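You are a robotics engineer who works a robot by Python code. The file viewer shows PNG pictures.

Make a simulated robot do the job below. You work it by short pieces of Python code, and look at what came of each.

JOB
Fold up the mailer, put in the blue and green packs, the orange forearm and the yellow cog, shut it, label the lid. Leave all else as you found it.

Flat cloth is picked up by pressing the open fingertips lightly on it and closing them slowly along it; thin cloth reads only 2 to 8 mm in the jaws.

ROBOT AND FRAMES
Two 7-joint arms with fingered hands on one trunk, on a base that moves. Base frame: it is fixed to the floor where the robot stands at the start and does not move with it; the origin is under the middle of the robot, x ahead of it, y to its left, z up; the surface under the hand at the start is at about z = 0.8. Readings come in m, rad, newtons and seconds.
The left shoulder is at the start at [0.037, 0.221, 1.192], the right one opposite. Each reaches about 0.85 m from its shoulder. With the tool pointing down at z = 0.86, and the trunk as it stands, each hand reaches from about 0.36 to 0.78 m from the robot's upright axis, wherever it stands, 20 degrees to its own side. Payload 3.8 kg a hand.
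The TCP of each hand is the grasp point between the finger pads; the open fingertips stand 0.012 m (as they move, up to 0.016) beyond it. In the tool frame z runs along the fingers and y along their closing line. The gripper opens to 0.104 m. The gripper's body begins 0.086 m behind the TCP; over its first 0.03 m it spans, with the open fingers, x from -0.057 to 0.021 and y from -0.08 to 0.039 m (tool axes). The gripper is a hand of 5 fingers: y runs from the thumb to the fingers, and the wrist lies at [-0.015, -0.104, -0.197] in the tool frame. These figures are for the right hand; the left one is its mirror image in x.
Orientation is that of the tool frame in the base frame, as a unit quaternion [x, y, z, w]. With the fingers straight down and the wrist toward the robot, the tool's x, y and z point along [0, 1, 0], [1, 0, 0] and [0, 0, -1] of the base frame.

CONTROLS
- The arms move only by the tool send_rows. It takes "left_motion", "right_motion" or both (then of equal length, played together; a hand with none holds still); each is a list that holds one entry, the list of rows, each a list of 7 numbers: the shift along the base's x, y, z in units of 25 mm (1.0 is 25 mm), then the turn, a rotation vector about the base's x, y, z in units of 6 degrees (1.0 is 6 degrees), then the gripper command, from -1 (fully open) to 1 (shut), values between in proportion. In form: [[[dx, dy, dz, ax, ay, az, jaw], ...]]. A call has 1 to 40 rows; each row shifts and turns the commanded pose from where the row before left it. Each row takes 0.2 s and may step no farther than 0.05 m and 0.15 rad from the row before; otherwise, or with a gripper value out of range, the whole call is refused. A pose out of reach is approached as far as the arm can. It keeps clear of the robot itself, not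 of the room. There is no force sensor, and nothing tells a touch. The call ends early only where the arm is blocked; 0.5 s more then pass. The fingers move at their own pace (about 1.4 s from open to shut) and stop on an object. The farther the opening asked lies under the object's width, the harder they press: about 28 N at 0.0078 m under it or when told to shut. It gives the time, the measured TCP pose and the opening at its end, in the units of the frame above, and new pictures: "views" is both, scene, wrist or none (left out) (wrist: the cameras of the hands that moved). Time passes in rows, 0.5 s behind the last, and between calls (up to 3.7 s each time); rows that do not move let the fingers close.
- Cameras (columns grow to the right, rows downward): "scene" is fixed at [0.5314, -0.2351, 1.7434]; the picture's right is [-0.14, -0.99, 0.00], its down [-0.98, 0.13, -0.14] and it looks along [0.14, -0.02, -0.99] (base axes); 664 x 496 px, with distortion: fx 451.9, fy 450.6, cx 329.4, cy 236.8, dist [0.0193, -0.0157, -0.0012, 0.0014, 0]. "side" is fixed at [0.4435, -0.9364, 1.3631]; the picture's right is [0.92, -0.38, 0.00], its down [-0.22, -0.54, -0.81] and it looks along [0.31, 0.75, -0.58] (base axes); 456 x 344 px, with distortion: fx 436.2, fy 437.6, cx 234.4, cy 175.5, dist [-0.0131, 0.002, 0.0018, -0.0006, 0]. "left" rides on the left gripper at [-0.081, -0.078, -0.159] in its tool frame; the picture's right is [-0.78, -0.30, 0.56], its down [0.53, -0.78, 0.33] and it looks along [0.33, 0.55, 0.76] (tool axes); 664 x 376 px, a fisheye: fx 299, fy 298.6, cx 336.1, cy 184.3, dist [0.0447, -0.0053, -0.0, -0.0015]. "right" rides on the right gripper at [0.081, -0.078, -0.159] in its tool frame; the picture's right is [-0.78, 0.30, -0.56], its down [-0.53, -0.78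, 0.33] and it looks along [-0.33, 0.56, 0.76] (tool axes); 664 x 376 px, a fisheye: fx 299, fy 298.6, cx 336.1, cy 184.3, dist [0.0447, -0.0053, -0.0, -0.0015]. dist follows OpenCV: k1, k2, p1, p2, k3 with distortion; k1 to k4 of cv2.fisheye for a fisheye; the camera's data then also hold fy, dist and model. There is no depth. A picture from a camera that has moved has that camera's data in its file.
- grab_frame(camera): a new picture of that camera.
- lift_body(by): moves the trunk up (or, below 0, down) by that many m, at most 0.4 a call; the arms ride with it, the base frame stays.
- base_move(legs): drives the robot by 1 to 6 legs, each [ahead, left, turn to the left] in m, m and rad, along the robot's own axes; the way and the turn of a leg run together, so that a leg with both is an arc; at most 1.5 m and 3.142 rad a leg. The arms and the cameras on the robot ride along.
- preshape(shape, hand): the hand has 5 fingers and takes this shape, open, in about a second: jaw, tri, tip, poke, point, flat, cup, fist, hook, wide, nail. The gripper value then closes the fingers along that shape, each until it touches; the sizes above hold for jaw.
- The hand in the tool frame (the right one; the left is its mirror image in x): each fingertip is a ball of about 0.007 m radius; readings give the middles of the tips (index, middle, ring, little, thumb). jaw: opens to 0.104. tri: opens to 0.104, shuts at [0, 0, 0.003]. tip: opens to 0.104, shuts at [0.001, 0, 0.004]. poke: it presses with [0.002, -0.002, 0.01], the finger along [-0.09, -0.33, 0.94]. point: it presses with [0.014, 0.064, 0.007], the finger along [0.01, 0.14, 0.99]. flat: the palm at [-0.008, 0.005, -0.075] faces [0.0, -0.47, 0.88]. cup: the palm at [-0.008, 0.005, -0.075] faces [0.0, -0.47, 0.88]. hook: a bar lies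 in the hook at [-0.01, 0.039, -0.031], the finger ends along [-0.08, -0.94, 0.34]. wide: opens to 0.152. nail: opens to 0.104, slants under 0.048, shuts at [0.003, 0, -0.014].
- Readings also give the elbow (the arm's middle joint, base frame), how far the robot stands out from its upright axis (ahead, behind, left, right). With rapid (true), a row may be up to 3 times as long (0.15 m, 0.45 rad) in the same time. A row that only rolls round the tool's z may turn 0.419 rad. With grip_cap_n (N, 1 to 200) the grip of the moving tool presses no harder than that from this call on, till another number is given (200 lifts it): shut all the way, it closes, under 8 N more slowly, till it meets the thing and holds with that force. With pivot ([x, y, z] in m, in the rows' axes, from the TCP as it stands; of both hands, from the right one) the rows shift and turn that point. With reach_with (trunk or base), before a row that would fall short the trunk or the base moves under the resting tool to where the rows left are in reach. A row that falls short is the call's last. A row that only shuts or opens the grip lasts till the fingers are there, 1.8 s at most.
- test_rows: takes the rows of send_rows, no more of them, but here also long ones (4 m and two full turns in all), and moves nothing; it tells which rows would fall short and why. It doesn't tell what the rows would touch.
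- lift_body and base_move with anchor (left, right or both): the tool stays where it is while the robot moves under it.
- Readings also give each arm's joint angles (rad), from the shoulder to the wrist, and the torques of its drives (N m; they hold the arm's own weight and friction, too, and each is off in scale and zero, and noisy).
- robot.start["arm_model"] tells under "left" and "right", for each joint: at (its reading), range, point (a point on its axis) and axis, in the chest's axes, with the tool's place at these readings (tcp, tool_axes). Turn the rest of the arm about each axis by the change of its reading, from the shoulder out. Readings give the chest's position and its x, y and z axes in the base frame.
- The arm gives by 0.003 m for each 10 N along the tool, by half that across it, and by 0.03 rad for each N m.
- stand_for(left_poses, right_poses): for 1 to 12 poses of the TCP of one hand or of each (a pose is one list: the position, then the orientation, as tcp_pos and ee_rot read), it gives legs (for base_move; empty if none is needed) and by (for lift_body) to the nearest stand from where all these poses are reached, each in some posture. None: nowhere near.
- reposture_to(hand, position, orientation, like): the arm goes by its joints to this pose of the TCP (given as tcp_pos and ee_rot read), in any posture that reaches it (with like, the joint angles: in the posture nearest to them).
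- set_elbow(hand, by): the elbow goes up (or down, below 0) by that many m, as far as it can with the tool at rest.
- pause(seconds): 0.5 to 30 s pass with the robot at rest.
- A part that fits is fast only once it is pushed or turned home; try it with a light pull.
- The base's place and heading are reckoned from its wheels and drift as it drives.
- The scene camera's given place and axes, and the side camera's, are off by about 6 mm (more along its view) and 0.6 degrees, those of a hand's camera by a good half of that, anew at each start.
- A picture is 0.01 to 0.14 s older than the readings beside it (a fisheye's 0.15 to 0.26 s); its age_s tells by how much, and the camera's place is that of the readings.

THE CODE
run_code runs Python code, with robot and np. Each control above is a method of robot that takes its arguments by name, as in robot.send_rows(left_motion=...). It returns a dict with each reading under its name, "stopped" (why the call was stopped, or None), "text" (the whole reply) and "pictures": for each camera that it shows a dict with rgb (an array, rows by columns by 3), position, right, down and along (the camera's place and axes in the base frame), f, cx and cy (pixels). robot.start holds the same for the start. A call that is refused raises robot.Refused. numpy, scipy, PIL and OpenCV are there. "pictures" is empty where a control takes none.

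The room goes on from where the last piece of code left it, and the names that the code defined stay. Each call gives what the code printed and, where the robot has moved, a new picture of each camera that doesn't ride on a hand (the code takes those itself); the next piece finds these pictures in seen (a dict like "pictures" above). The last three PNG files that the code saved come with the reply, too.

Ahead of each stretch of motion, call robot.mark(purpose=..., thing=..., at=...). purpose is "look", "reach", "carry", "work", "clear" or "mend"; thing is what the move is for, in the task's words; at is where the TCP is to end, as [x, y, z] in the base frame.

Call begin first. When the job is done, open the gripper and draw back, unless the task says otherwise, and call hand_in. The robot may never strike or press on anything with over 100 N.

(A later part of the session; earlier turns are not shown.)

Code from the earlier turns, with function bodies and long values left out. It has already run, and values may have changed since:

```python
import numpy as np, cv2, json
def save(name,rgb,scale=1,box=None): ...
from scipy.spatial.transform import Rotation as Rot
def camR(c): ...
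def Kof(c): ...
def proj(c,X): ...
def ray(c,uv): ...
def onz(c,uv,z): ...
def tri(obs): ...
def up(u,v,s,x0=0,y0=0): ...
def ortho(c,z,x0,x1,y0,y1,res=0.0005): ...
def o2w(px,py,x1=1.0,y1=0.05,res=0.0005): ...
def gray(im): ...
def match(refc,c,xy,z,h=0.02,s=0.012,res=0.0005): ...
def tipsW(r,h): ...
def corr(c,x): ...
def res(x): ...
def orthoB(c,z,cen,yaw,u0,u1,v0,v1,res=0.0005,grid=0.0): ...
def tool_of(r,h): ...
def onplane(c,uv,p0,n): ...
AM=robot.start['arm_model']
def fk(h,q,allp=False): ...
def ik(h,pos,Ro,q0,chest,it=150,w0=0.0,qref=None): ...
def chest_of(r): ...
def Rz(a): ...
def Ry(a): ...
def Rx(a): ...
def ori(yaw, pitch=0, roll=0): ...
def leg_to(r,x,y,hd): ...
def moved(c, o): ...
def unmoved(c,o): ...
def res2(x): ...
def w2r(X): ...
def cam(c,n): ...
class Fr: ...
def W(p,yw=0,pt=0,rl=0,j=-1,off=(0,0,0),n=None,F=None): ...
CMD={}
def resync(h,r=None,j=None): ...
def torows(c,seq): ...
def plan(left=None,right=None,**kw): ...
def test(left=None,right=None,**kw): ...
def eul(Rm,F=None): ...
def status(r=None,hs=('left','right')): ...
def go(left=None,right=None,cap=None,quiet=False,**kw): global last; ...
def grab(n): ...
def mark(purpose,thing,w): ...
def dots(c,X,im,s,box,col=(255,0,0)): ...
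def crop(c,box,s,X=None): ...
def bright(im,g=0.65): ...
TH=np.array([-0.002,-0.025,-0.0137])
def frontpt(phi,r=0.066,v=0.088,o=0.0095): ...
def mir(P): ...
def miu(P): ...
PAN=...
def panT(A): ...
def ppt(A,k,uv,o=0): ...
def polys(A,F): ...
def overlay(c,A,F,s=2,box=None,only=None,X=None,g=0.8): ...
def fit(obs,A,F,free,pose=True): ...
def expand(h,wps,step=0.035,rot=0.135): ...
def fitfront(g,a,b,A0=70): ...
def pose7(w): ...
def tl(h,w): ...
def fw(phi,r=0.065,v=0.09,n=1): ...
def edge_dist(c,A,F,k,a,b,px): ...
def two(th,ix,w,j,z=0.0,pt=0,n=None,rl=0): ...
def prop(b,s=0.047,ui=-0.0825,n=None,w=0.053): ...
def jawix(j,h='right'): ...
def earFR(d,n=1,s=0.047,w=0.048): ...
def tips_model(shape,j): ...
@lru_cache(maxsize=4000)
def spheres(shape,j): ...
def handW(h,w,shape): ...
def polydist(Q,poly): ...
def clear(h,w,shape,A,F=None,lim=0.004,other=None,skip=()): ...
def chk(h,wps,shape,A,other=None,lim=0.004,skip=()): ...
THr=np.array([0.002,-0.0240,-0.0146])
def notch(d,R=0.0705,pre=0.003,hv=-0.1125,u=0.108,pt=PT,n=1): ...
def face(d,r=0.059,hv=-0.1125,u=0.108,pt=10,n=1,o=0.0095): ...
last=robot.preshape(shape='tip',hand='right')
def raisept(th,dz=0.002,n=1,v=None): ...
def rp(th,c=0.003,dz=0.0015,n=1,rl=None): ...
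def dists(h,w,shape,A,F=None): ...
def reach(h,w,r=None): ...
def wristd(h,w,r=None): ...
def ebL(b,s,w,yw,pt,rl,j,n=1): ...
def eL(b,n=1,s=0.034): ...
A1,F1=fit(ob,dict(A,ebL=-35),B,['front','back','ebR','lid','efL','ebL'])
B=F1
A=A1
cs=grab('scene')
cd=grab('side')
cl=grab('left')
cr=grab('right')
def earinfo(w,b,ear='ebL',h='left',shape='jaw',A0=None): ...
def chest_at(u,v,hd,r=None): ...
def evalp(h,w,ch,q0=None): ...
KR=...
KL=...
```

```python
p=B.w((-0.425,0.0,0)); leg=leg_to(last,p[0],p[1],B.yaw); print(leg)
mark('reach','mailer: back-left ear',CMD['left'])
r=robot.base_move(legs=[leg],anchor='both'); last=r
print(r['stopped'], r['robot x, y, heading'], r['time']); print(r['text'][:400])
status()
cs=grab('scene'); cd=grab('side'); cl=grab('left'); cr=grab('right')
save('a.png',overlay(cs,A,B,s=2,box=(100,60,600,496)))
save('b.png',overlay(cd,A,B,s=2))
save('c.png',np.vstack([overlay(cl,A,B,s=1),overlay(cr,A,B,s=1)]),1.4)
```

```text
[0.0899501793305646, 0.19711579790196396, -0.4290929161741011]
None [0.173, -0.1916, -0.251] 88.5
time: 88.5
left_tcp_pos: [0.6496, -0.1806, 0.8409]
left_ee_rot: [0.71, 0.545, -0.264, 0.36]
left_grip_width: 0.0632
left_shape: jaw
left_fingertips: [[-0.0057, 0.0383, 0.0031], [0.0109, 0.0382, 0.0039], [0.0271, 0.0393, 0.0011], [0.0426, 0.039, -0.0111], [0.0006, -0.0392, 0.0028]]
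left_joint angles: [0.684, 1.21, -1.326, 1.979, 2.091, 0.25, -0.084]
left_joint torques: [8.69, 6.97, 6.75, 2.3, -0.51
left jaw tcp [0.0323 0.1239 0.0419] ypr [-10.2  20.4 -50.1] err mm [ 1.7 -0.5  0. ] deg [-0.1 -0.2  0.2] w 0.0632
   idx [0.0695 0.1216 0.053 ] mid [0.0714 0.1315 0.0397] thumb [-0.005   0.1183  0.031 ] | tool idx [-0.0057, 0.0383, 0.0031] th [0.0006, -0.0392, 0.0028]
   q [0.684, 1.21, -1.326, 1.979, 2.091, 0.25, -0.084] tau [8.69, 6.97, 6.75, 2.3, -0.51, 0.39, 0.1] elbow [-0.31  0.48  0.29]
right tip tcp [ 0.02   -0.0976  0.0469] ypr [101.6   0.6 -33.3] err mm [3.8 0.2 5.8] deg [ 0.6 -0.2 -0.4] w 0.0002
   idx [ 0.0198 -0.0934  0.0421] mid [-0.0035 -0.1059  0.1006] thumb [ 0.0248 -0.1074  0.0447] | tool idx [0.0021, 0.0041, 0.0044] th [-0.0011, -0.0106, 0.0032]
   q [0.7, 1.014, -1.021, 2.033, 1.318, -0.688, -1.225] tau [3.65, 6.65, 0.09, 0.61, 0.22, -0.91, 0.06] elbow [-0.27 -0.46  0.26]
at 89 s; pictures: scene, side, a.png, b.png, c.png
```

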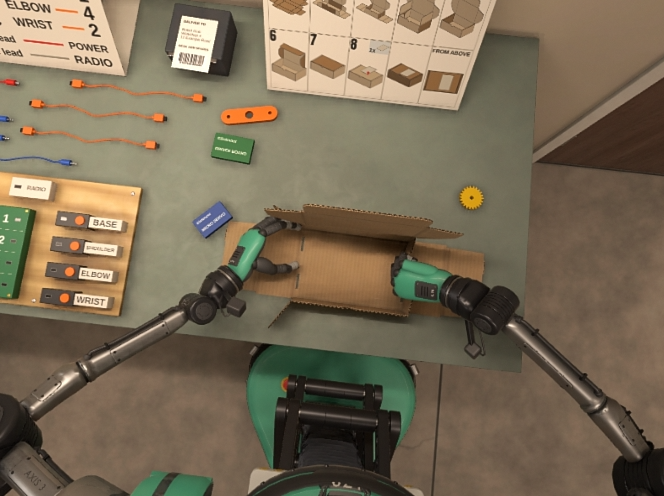

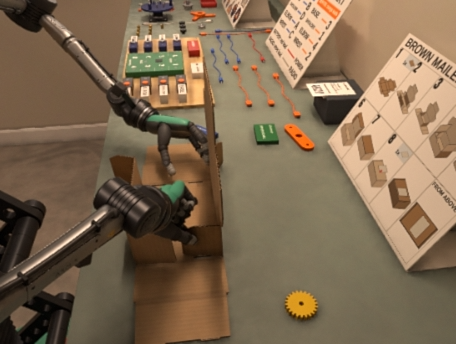

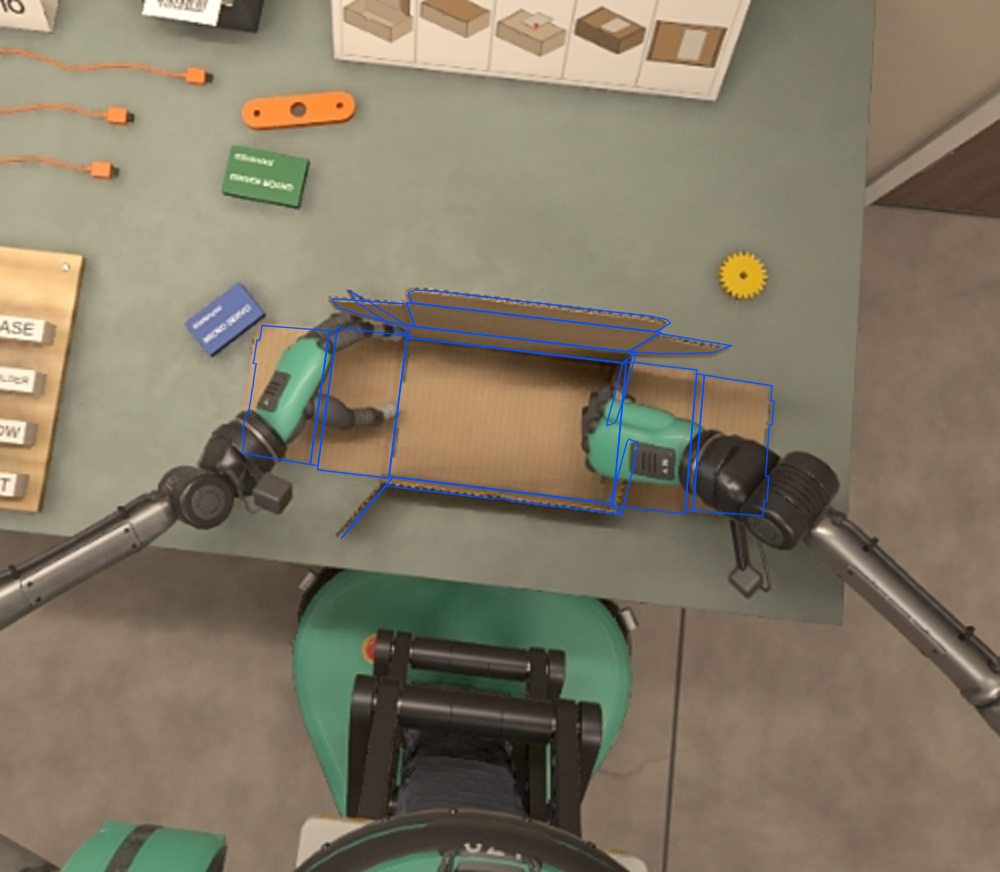

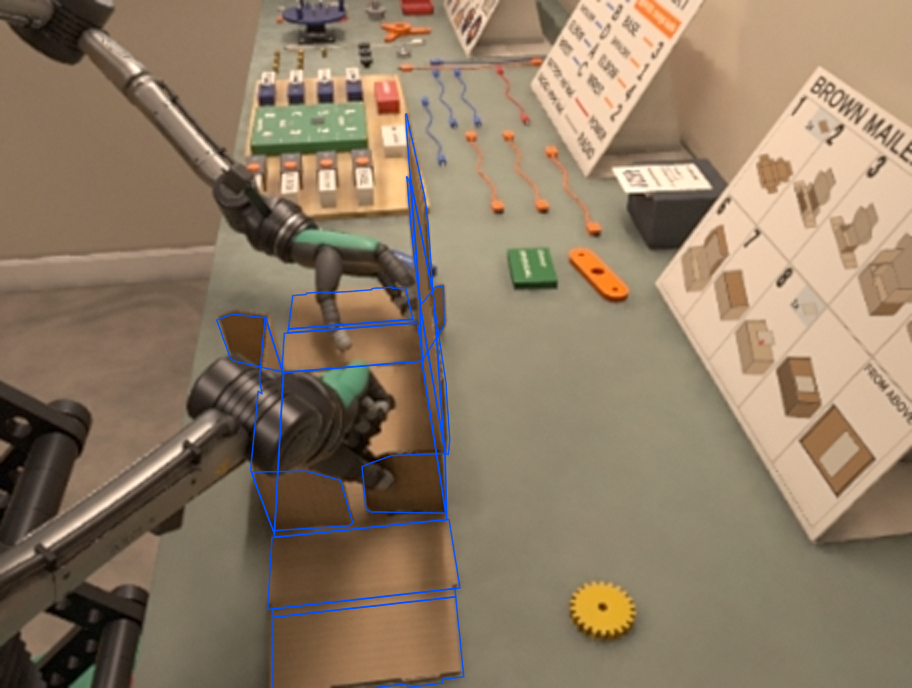

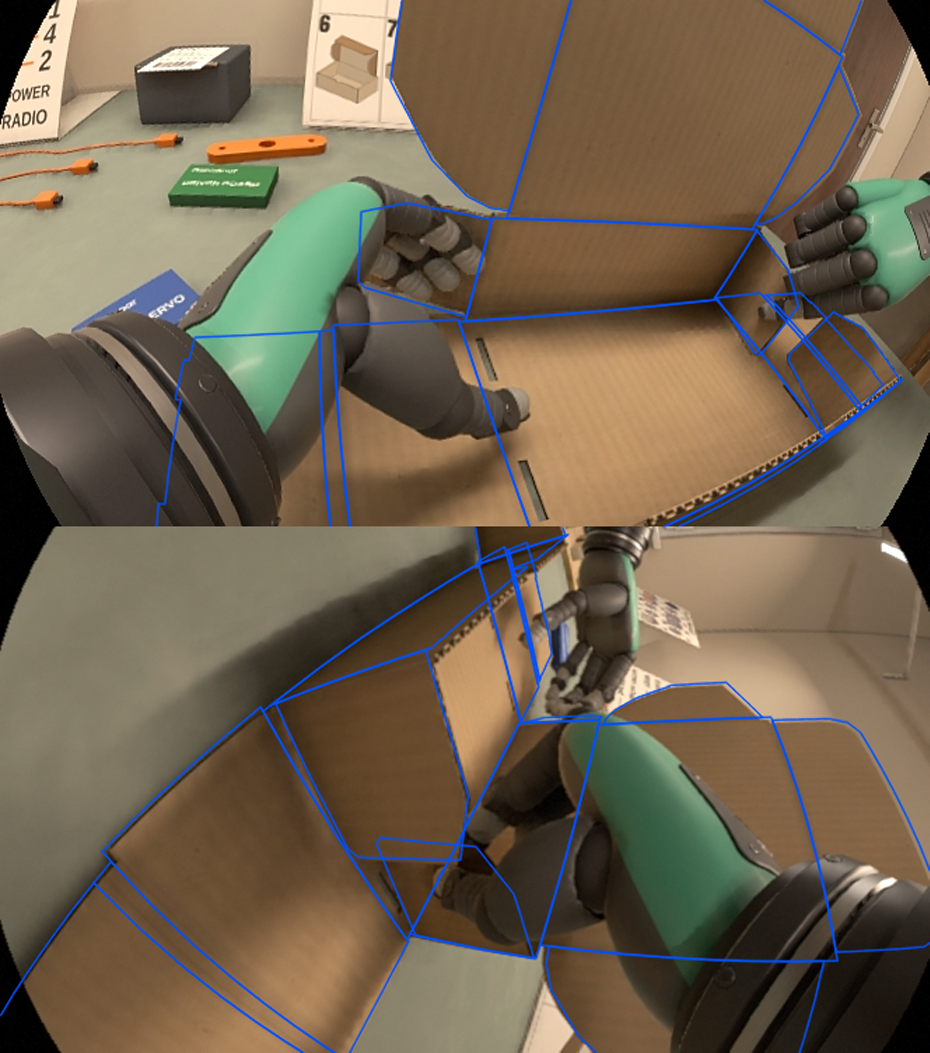

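```python
def earinfo(w,b,ear='ebL',h='left',shape='jaw',A0=None):
    A2=dict(A0 or A); A2[ear]=b
    nm,D=dists(h,w,shape,A2); o=np.argsort(D[ear])[:3]
    _,X,r=handW(h,w,shape); Xb=B.b(X); T=panT(A2)[ear]; s=''
    for i in o:
        loc=(Xb[i]-T[1])@T[0]; s+=f'{nm[i]} d={D[ear][i]*1000:.0f} s={abs(loc[1])-0.1125:.3f} w={abs(loc[0])-0.0737:.3f}; '
    oth={k:(str(nm[d.argmin()]),round(d.min()*1000)) for k,d in D.items() if k!=ear and d.min()<0.012}
    return s+f'{oth} wr={wristd(h,w):.3f}'
P=[(8,.055,.05,-10,32,-55,0.1),(20,.06,.05,-10,32,-55,0.1),(33,.061,.049,-12,30,-55,0.2),(46,.06,.048,-16,26,-55,.3),(59,.059,.047,-22,22,-55,.4),(72,.057,.046,-28,20,-55,.5),(85,.055,.046,-32,20,-55,.5),(97,.053,.046,-36,20,-55,.5),(108,.052,.046,-40,20,-55,.5)]
for p_ in P:
    w_=ebL(*p_); print(p_[0],earinfo(w_,-p_[0]))
print(B.b(CMD['right']['p']))
test(left=[ebL(*p_) for p_ in P])
None
```

```text
8 midM d=-3 s=0.075 w=0.043; midT d=-3 s=0.075 w=0.043; midT d=-3 s=0.070 w=0.040; {'iL': ('litT', 12)} wr=0.407
20 idxT d=1 s=0.060 w=0.050; idxT d=1 s=0.065 w=0.054; midT d=1 s=0.075 w=0.040; {} wr=0.417
33 idxT d=1 s=0.061 w=0.049; idxT d=2 s=0.066 w=0.053; idxM d=3 s=0.071 w=0.058; {} wr=0.433
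46 idxT d=1 s=0.060 w=0.048; idxT d=2 s=0.065 w=0.052; idxM d=3 s=0.069 w=0.056; {} wr=0.456
59 idxT d=1 s=0.059 w=0.047; idxT d=2 s=0.064 w=0.051; idxM d=4 s=0.068 w=0.055; {'table': ('litT', 12)} wr=0.486
72 idxT d=0 s=0.057 w=0.046; idxT d=2 s=0.061 w=0.050; idxM d=4 s=0.066 w=0.054; {'table': ('litT', 11)} wr=0.513
85 idxT d=1 s=0.055 w=0.046; idxT d=3 s=0.059 w=0.050; idxM d=6 s=0.063 w=0.054; {'table': ('litT', 11)} wr=0.525
97 idxT d=1 s=0.053 w=0.046; idxT d=4 s=0.057 w=0.050; idxM d=7 s=0.060 w=0.054; {'table': ('litT', 11)} wr=0.536
108 idxT d=1 s=0.052 w=0.046; idxT d=4 s=0.055 w=0.050; thT d=7 s=0.014 w=0.034; {'table': ('litT', 11)} wr=0.546
[ 0.0162 -0.0978  0.0411]
11 rows: every row is in reach
left fingertips at the last pose, as now bent (base frame): [[0.75, -0.233, 0.85], [0.758, -0.227, 0.836], [0.768, -0.22, 0.825], [0.78, -0.207, 0.819], [0.694, -0.184, 0.83]]
at 89 s; pictures: scene, side
```

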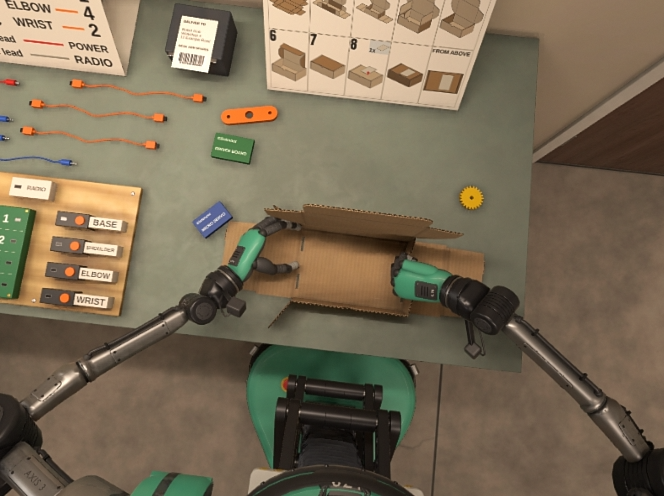

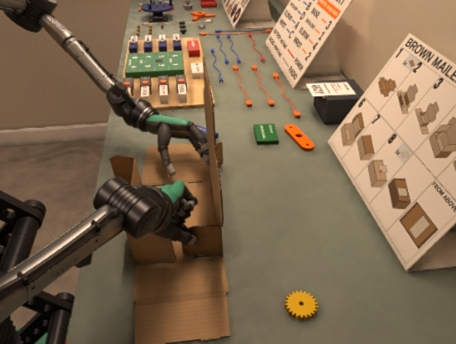

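```python
P=[(6,.05,.05,-10,28,-53,0.0),(20,.059,.05,-10,32,-55,0.1),(33,.06,.049,-12,30,-55,0.2),(46,.059,.048,-16,26,-55,.3),(59,.058,.047,-22,22,-55,.4),(72,.056,.046,-28,20,-55,.5),(85,.054,.046,-32,20,-55,.5),(97,.052,.046,-36,20,-55,.5),(108,.051,.046,-40,20,-55,.5)]
rh=dict(CMD['right']); rh['p']=rh['p']+np.array([0,0,-0.005]); rh['n']=2; rh['off']=np.zeros(3)
mark('work','mailer: back-left ear',ebL(*P[5]))
go(left=[ebL(*P[0],n=3)]+[ebL(*p_) for p_ in P[1:6]],right=[rh],cap=24)
cs=grab('scene'); cd=grab('side'); cl=grab('left'); cr=grab('right')
A['ebL']=-72
save('a.png',overlay(cs,A,B,s=3,box=(180,170,520,360)))
save('c.png',np.vstack([overlay(cl,A,B,s=1),overlay(cr,A,B,s=1)]),1.4)
```

```text
t 90.9 9 rows
left jaw tcp [0.1091 0.148  0.0388] ypr [-27.9  20.1 -55.3] err mm [ 2.  -0.1 -1.7] deg [-0.2  0.1  0.2] w 0.0267
   idx [0.1241 0.1386 0.0452] mid [0.1302 0.1462 0.0318] thumb [0.0898 0.1499 0.0342] | tool idx [-0.006, 0.0175, 0.0037] th [-0.0004, -0.0198, 0.002]
   q [1.309, 0.965, -1.923, 1.395, 0.463, 0.538, 1.806] tau [13.67, 2.9, 6.61, 0.31, 0.11, 0.71, 0.11] elbow [-0.22  0.44  0.32]
right tip tcp [ 0.0205 -0.0966  0.0464] ypr [101.3   0.7 -33.8] err mm [ 4.4  1.2 10.3] deg [ 0.7 -0.7 -0.6] w 0.0002
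   idx [ 0.0208 -0.0954  0.0421] mid [-0.0034 -0.105   0.0998] thumb [ 0.0268 -0.1059  0.0453] | tool idx [0.002, 0.0011, 0.0039] th [-0.003, -0.0103, 0.0032]
   q [0.695, 1.018, -1.019, 2.035, 1.312, -0.675, -1.225] tau [5.91, 5.75, 2.65, 1.51, 0.25, -0.2, -0.02] elbow [-0.28 -0.46  0.26]
at 91 s; pictures: scene, side, a.png, c.png
```

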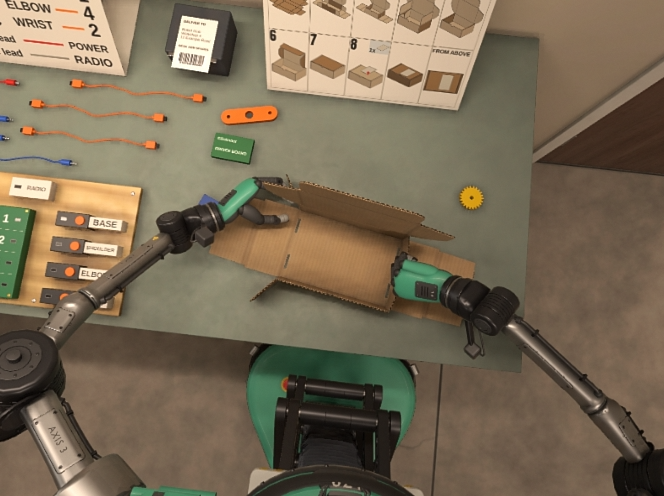

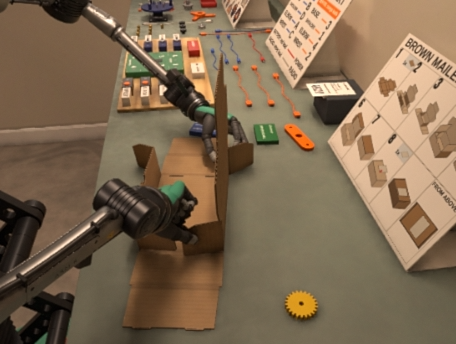

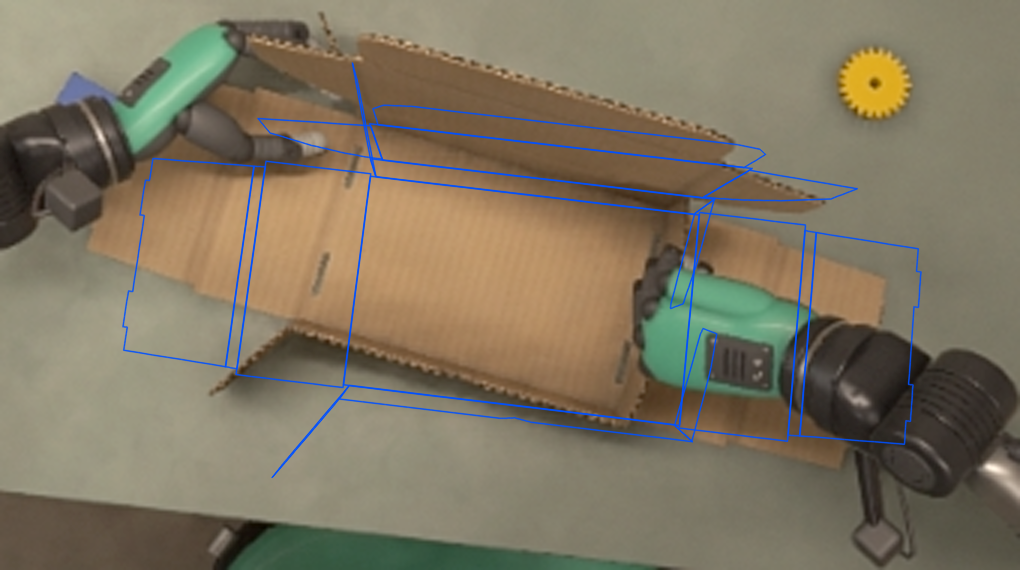

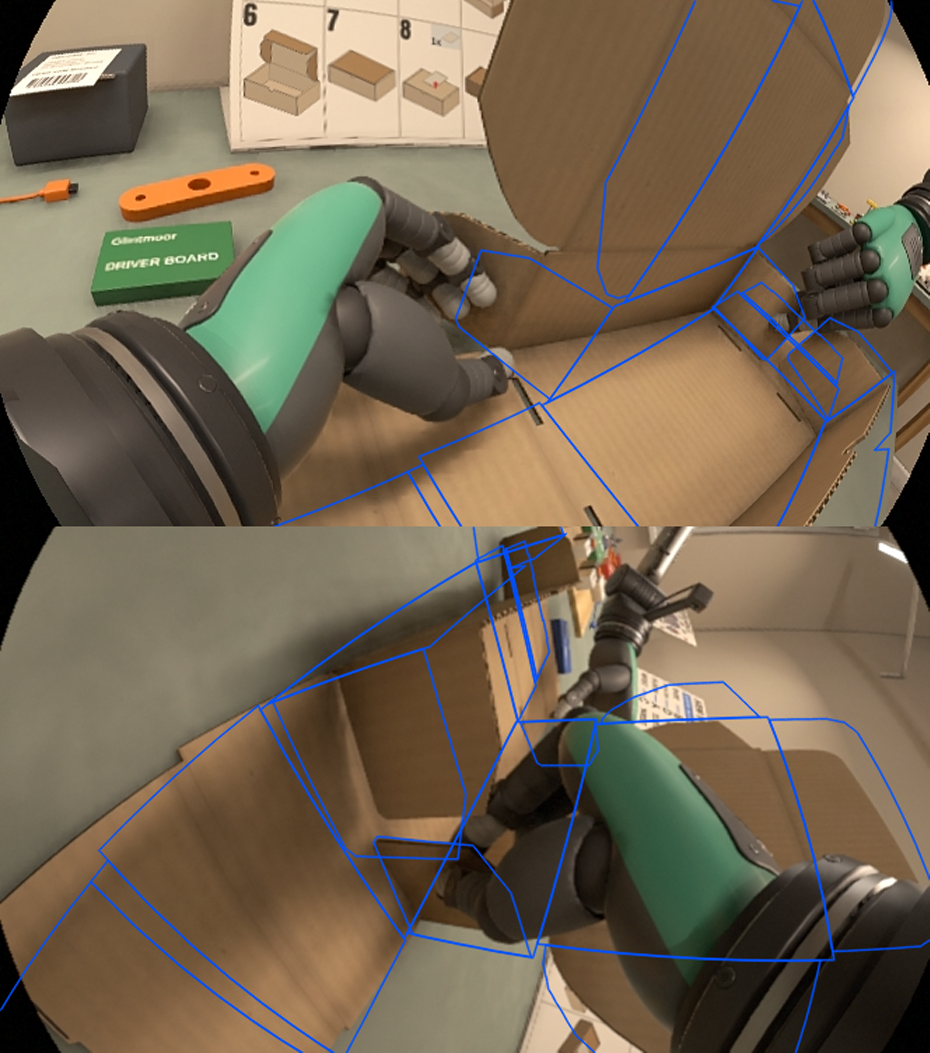

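```python
U=lambda u,v:up(u,v,3,180,170)
UL=lambda u,v:up(u,v,1.4,0,0)
obs=[(cs,'base',(0.039,0.109),U(352,167)),(cs,'base',(-0.039,0.109),U(320,273)),(cs,'base',(-0.039,-0.109),U(623,362)),
(cs,'iL',(-0.068,0.2705),U(87,247)),(cs,'iR',(-0.068,-0.2705),U(840,467)),(cs,'iR',(0.068,-0.2705),U(885,278)),
(cs,'efL',(-0.131,0.182),U(212,395)),(cs,'front',(-0.149,0.1125),U(292,325)),(cs,'front',(-0.149,-0.1125),U(627,422)),(cs,'ebL',(0.131,0.182),U(322,12)),(cs,'back',(0.148,0.1125),U(357,62)),(cs,'tuck',(0.357,0.094),U(365,37)),
(cl,'base',(0.039,0.109),UL(528,400)),(cl,'base',(0.039,-0.109),UL(733,338)),(cl,'base',(-0.039,-0.109),UL(789,407))]
A1,F1=fit(obs,A,B,['front','efL','ebL','back','lid'])
A1['ebR']=A['ebR']+np.degrees(B.yaw-F1.yaw)
save('a.png',overlay(cs,A1,F1,s=3,box=(180,160,520,360)))
save('c.png',np.vstack([overlay(cl,A1,F1,s=1),overlay(cr,A1,F1,s=1)]),1.4)
B0=B; print(B0.b(F1.w((0.0737,-0.1125,0))), B0.b(F1.w((0,0,0))))
B=F1;A=A1; status()
```

```text
cen [ 0.6145 -0.2738] yaw -24.04 {'front': np.float64(84.5), 'efL': np.float64(-57.8), 'ebL': np.float64(-42.3), 'back': np.float64(73.4), 'lid': np.float64(25.0)} res [ 1.9  0.3  1.7  0.1  1.   0.1  1.6  0.2  0.9  1.1  1.8  0.8  0.7 -0.6 -0.5 -0.4  0.9  0.9 -1.3 -2.7  4.6  2.2  0.6  0.2 -3.   3.3 -3.7  1.6 -2.   1.6]
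[ 0.0752 -0.0984  0.    ] [0.0214 0.0249 0.    ]
left jaw tcp [0.0658 0.1361 0.0388] ypr [-18.2  20.1 -55.3] err mm [ 2.   0.2 -1.7] deg [-0.3  0.   0.2] w 0.0267
   idx [0.0822 0.1293 0.0452] mid [0.0869 0.1378 0.0318] thumb [0.0465 0.1347 0.0342] | tool idx [-0.006, 0.0175, 0.0037] th [-0.0004, -0.0198, 0.002]
   q [1.309, 0.965, -1.923, 1.395, 0.463, 0.538, 1.806] tau [13.67, 2.9, 6.61, 0.31, 0.11, 0.71, 0.11] elbow [-0.3   0.37  0.32]
right tip tcp [ 0.0195 -0.12    0.0464] ypr [111.    0.7 -33.8] err mm [ 4.1  1.9 10.3] deg [ 0.9 -0.6 -0.6] w 0.0002
   idx [ 0.0196 -0.1187  0.0421] mid [-0.0027 -0.1322  0.0998] thumb [ 0.0272 -0.128   0.0453] | tool idx [0.002, 0.0011, 0.0039] th [-0.003, -0.0103, 0.0032]
   q [0.695, 1.018, -1.019, 2.035, 1.312, -0.675, -1.225] tau [5.91, 5.75, 2.65, 1.51, 0.25, -0.2, -0.02] elbow [-0.21 -0.53  0.26]
at 91 s; pictures: a.png, c.png
```

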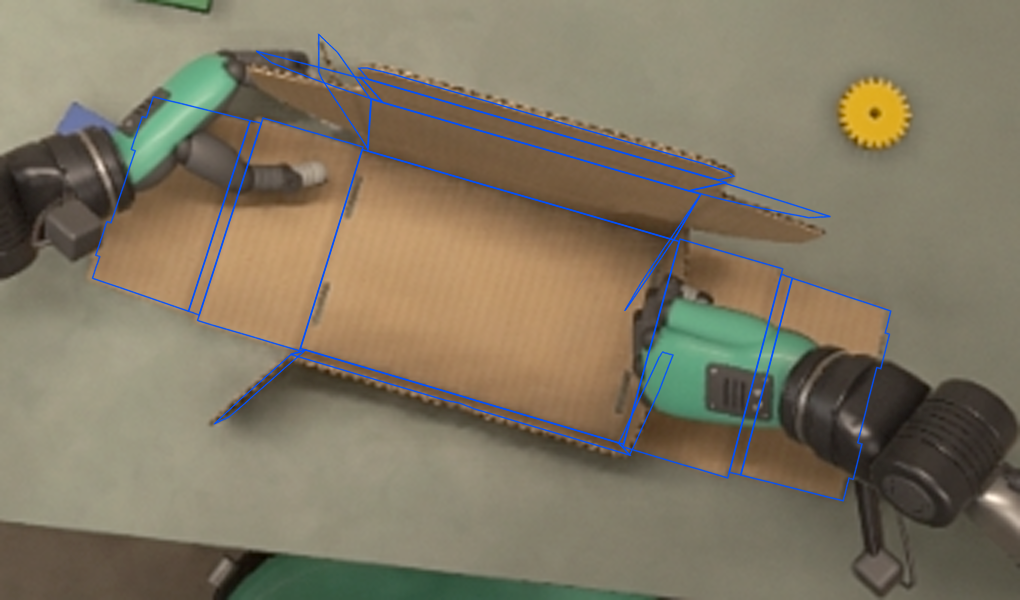

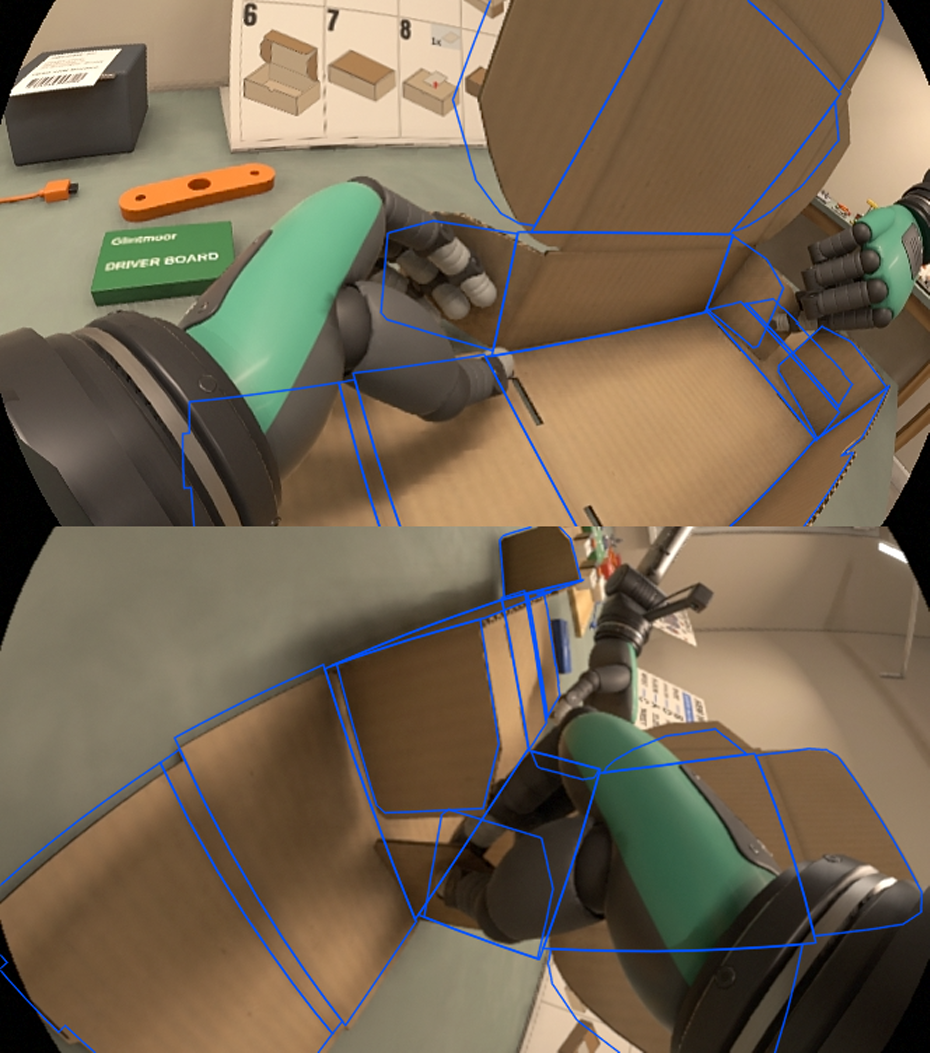

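```python
UR=lambda u,v:up(u,v-376*1.4,1.4,0,0)
obs=[(cs,'base',(0.039,0.109),U(352,167)),(cs,'base',(-0.039,0.109),U(320,273)),(cs,'base',(-0.039,-0.109),U(623,362)),
(cs,'iL',(-0.068,0.2705),U(87,247)),(cs,'iR',(-0.068,-0.2705),U(840,467)),(cs,'iR',(0.068,-0.2705),U(885,278)),
(cs,'efL',(-0.131,0.182),U(212,395)),(cs,'front',(-0.149,0.1125),U(292,325)),(cs,'front',(-0.149,-0.1125),U(627,422)),(cs,'ebL',(0.131,0.182),U(322,12)),(cs,'tuck',(0.357,0.094),U(365,37)),
(cl,'base',(0.039,0.109),UL(528,400)),(cl,'base',(0.039,-0.109),UL(733,338)),(cl,'base',(-0.039,-0.109),UL(789,407)),(cl,'back',(0.148,0.1045),UL(557,250)),(cl,'back',(0.148,-0.1045),UL(757,245)),
(cr,'ebR',(0.0775,-0.182),UR(376,841)),(cr,'oR',(-0.0755,-0.191),UR(180,750))]
A.update(back=88,lid=2,ebR=100)
A1,F1=fit(obs,A,B,['front','efL','ebL','back','lid','roll','h','ebR','oL'])
print(A1['h'])
save('a.png',overlay(cs,A1,F1,s=3,box=(180,160,520,360)))
save('c.png',np.vstack([overlay(cl,A1,F1,s=1),overlay(cr,A1,F1,s=1)]),1.4)
save('b.png',overlay(cd,A1,F1,s=4,box=(100,50,290,340)))
```

```text
cen [ 0.6151 -0.2739] yaw -23.4 {'front': np.float64(84.1), 'efL': np.float64(-56.5), 'ebL': np.float64(-52.1), 'back': np.float64(92.1), 'lid': np.float64(0.2), 'roll': np.float64(0.1), 'h': np.float64(0.0), 'ebR': np.float64(77.5), 'oL': np.float64(4.4)} res [ 1.4  0.2  1.5  0.2  1.6 -0.8 -0.3  0.6  2.2 -0.5  2.3 -1.1  0.3 -0.3 -0.5  0.2  1.8  0.4 -0.2 -0.5 -0.3 -0.1 -1.   0.8 -3.  -1.7 -0.6 -1.8  2.5  0.  -4.
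 -0.8 -0.8 -0.5  0.6 -3. ]
0.004219345459597025
at 91 s; pictures: a.png, c.png, b.png
```

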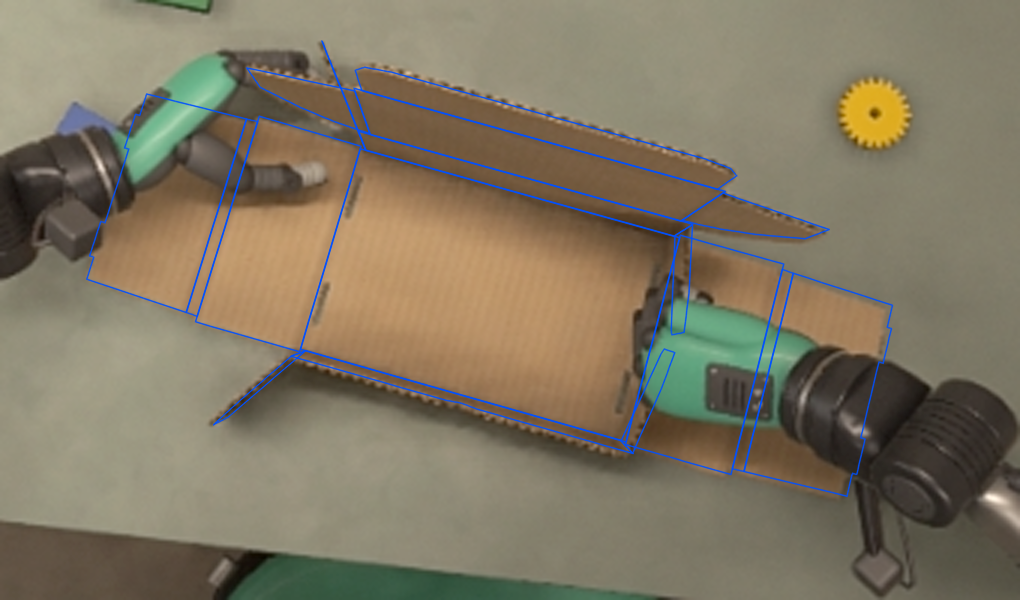

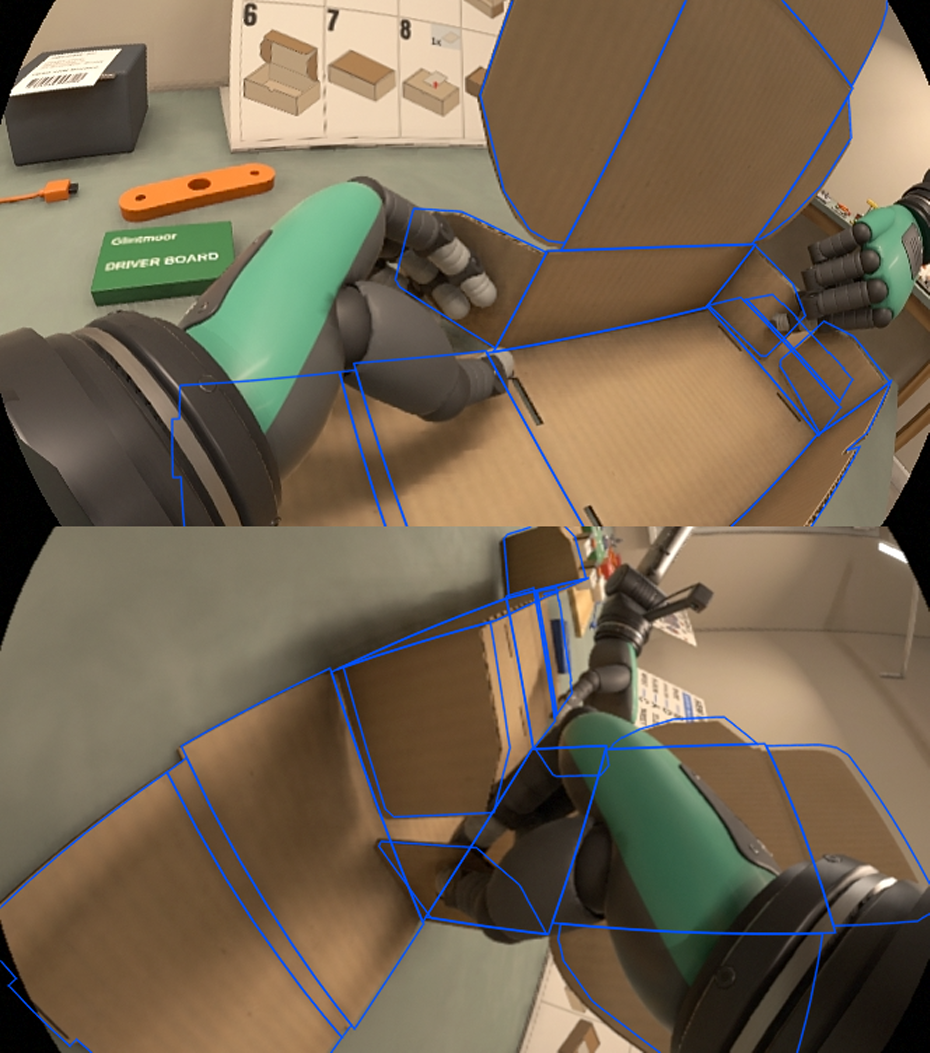

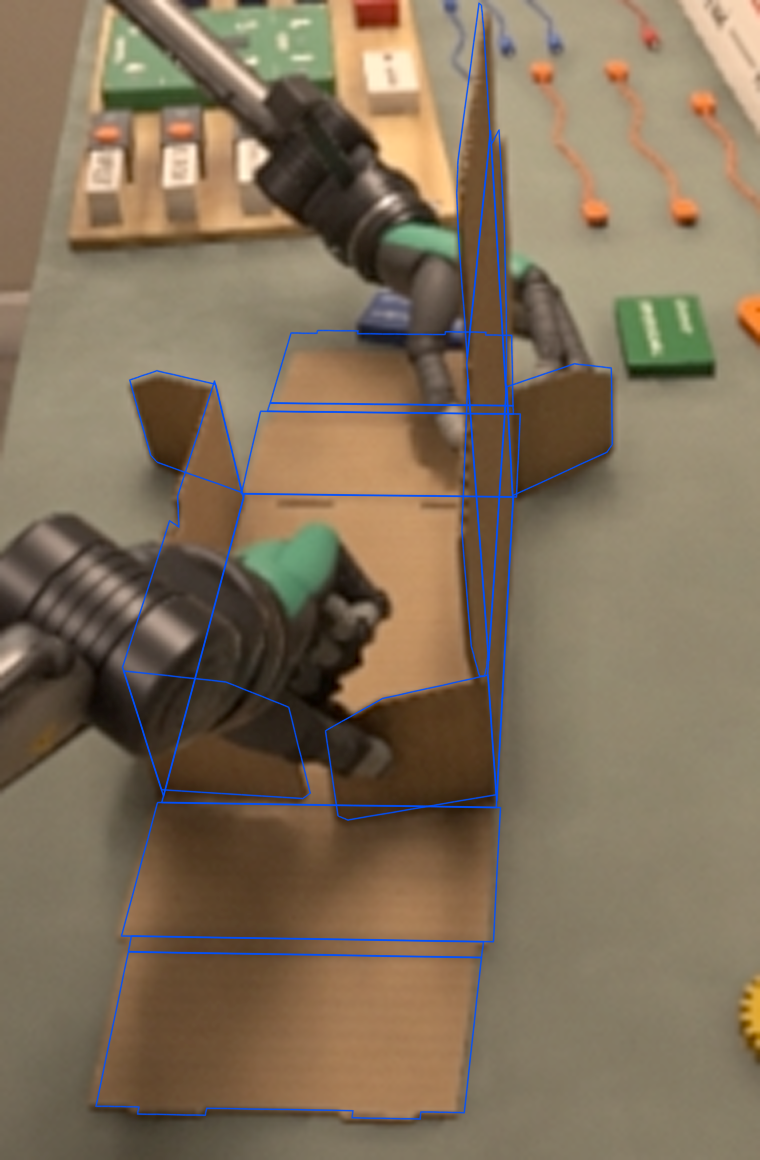

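```python
A=dict(A1); A.update(h=0,roll=0,oL=0,back=91,lid=0); B=Fr(np.array([0.6148,-0.2738]),np.radians(-23.7))
def rotF(F,piv,deg):
    pw=F.w((piv[0],piv[1],0))[:2]; a=np.radians(deg); Rz=np.array([[np.cos(a),-np.sin(a)],[np.sin(a),np.cos(a)]])
    return Fr(pw+Rz@(F.cen-pw),F.yaw+a)
def jawth(j,h='right'): return np.array([0,-0.008-0.0515*(1-j)/2,0.003])
def pin(yw,pt,rl,j,T,F=None,n=None): return W(T,yw,pt,rl,j=j,off=jawth(j,'left'),F=F,n=n)
def eartouch(w,ear='ebL',h='left',lo=-130,hi=0):
    for b in np.arange(lo,hi,1.0):
        A2=dict(A); A2[ear]=b; nm,D=dists(h,w,'jaw',A2)
        if D[ear].min()<0: return b
for yw,pt,rl in [(15,24,-45),(5,24,-45),(-5,24,-45),(-15,24,-45),(-25,24,-45),(-32,24,-45),(-36,24,-45)]:
    w_=pin(yw,pt,rl,-0.45,(0.038,0.145,0.0085)); b=eartouch(w_); print(yw,b,earinfo(w_,b if b else -20))
```

```text
15 None idxT d=9 s=0.083 w=0.036; idxT d=10 s=0.086 w=0.041; idxM d=11 s=0.089 w=0.046; {'oL': ('thT', -1), 'table': ('thT', 1)} wr=0.434
5 -40.0 idxT d=-0 s=0.075 w=0.036; idxT d=3 s=0.078 w=0.041; idxM d=7 s=0.080 w=0.046; {'oL': ('thT', -1), 'table': ('thT', 1)} wr=0.453
-5 -53.0 idxT d=-0 s=0.067 w=0.036; idxT d=3 s=0.069 w=0.041; idxM d=6 s=0.071 w=0.046; {'oL': ('thT', -1), 'table': ('thT', 1)} wr=0.476
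-15 -65.0 idxT d=-0 s=0.059 w=0.036; idxT d=3 s=0.061 w=0.041; idxM d=6 s=0.062 w=0.046; {'oL': ('thT', -1), 'table': ('thT', 1)} wr=0.501
-25 -79.0 idxT d=-1 s=0.051 w=0.036; idxT d=3 s=0.052 w=0.041; idxM d=6 s=0.054 w=0.046; {'oL': ('thT', -1), 'table': ('thT', 1)} wr=0.528
-32 -91.0 idxT d=-0 s=0.046 w=0.036; idxT d=3 s=0.047 w=0.041; idxM d=7 s=0.048 w=0.046; {'oL': ('thT', -1), 'table': ('thT', 1)} wr=0.547
-36 -98.0 idxT d=-1 s=0.043 w=0.036; idxT d=3 s=0.044 w=0.041; idxM d=7 s=0.046 w=0.046; {'oL': ('thT', -1), 'table': ('thT', 1)} wr=0.557
at 91 s; pictures: none, as the robot has not moved
```

```python
T0=(0.033,0.141)
for yw in [2,-6,-14,-22,-30,-36,-42]:
    w_=pin(yw,25,-45,-0.42,T0+(0.0085,)); b=eartouch(w_); print(yw,b,earinfo(w_,b if b else -20))
PV=(0.005,-0.125)
yws=[2,-5,-12,-19,-26,-32,-37,-41]; rots=[0,1.5,3,4.5,6,7.3,8.5,9.3]
wp=[pin(-6,24,-48,-0.2,(0.03,0.14,0.02),n=3),pin(2,25,-45,-0.42,T0+(0.004,),n=2)]+[pin(y,25,-45,-0.42,T0+(0.004,),F=rotF(B,PV,r_)) for y,r_ in zip(yws[1:],rots[1:])]
for s in expand('left',wp[:2]): print(eartouch(s),earinfo(s,-40))
test(left=wp); None
```

```text
2 -43.0 idxT d=-1 s=0.066 w=0.037; idxT d=3 s=0.068 w=0.042; idxM d=6 s=0.070 w=0.047; {'oL': ('thT', -1), 'table': ('thT', 1)} wr=0.453
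-6 -52.0 idxT d=-1 s=0.059 w=0.037; idxT d=2 s=0.061 w=0.042; idxM d=5 s=0.063 w=0.047; {'oL': ('thT', -1), 'table': ('thT', 1)} wr=0.471
-14 -63.0 idxT d=-1 s=0.052 w=0.037; idxT d=3 s=0.054 w=0.042; idxM d=6 s=0.056 w=0.047; {'oL': ('thT', -1), 'table': ('thT', 1)} wr=0.491
-22 -76.0 idxT d=-0 s=0.046 w=0.037; idxT d=3 s=0.047 w=0.042; idxM d=7 s=0.049 w=0.047; {'oL': ('thT', -1), 'table': ('thT', 1)} wr=0.512
-30 -91.0 idxT d=-0 s=0.040 w=0.037; idxT d=4 s=0.041 w=0.042; idxM d=7 s=0.042 w=0.047; {'oL': ('thT', -1), 'table': ('thT', 1)} wr=0.534
-36 -103.0 idxT d=-1 s=0.037 w=0.037; idxT d=3 s=0.037 w=0.042; idxM d=7 s=0.038 w=0.047; {'oL': ('thT', -1), 'table': ('thT', 1)} wr=0.550
-42 -117.0 idxT d=-1 s=0.034 w=0.037; idxT d=3 s=0.034 w=0.042; idxM d=7 s=0.035 w=0.047; {'oL': ('thT', -1), 'table': ('thT', 1)} wr=0.566
-53.0 midM d=-7 s=0.048 w=0.037; midT d=-7 s=0.048 w=0.037; idxT d=-7 s=0.028 w=0.045; {'table': ('litT', 11)} wr=0.496
-49.0 idxT d=-7 s=0.038 w=0.044; idxT d=-5 s=0.043 w=0.048; idxM d=-4 s=0.047 w=0.053; {} wr=0.481
-46.0 idxT d=-5 s=0.048 w=0.043; idxT d=-3 s=0.052 w=0.048; idxM d=-1 s=0.056 w=0.053; {'oL': ('thT', 10)} wr=0.466
-44.0 idxT d=-5 s=0.057 w=0.038; idxT d=-2 s=0.060 w=0.043; idxM d=0 s=0.063 w=0.048; {'oL': ('thT', 2), 'table': ('thT', 5)} wr=0.461
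-43.0 idxT d=-4 s=0.066 w=0.033; idxT d=-1 s=0.068 w=0.037; idxM d=2 s=0.071 w=0.042; {'oL': ('thT', -6), 'table': ('thT', -3)} wr=0.456
12 rows: every row is in reach
left fingertips at the last pose, as now bent (base frame): [[0.707, -0.179, 0.826], [0.719, -0.173, 0.814], [0.73, -0.165, 0.805], [0.743, -0.15, 0.802], [0.681, -0.153, 0.81]]
at 91 s; pictures: scene, side
```

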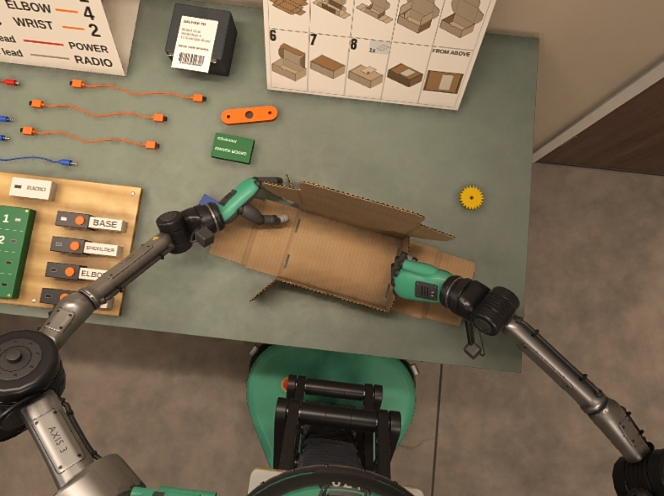

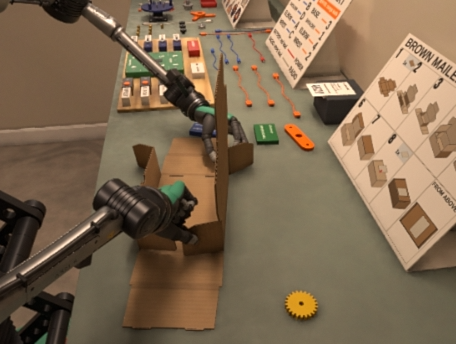

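```python
yws=[-2,-8,-14,-20,-26,-31,-36,-39]; rots=[0,1.5,3,4.5,6,7.3,8.5,9.3]
wp=[pin(-7,24,-48,-0.25,(0.027,0.14,0.02),n=3),pin(-2,25,-45,-0.42,T0+(0.004,),n=3)]+[pin(y,25,-45,-0.42,T0+(0.004,),F=rotF(B,PV,r_)) for y,r_ in zip(yws[1:],rots[1:])]
mark('work','mailer: back-left ear',wp[-1])
go(left=wp,quiet=True)
B=rotF(B,PV,9.3); A['ebL']=-108; A['ebR']=95; status()
cs=grab('scene'); cd=grab('side'); cl=grab('left'); cr=grab('right')
save('a.png',overlay(cs,A,B,s=3,box=(180,160,520,360)))
save('c.png',np.vstack([overlay(cl,A,B,s=1),overlay(cr,A,B,s=1)]),1.4)
```

```text
left jaw tcp [0.0777 0.1278 0.0241] ypr [-39.1  25.6 -45.4] err mm [ 4.7 -0.4  4.9] deg [-0.6 -0.   0.3] w 0.0739
   idx [0.1133 0.1071 0.039 ] mid [0.1215 0.1166 0.0266] thumb [0.0376 0.1365 0.0139] | tool idx [-0.0061, 0.0432, 0.004] th [-0.0057, -0.0418, 0.0026]
   q [1.295, 1.009, -1.934, 1.449, 0.393, 0.564, 1.625] tau [7.45, 3.99, 0.84, -1.54, -1.34, -0.52, -0.66] elbow [-0.23  0.42  0.32]
right tip tcp [ 0.0194 -0.1228  0.0464] ypr [101.3   0.7 -34. ] err mm [ 4.7  0.8 10.3] deg [ 0.8 -0.8 -0.6] w 0.0002
   idx [ 0.0196 -0.1216  0.0421] mid [-0.0047 -0.1312  0.0998] thumb [ 0.0249 -0.1305  0.0447] | tool idx [0.002, 0.0011, 0.0039] th [-0.0023, -0.0087, 0.0035]
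   q [0.695, 1.016, -1.019, 2.032, 1.312, -0.675, -1.227] tau [5.65, 6.22, 2.35, 1.66, 0.25, -0.41, 0.05] elbow [-0.28 -0.49  0.26]
at 94 s; pictures: scene, side, a.png, c.png
```

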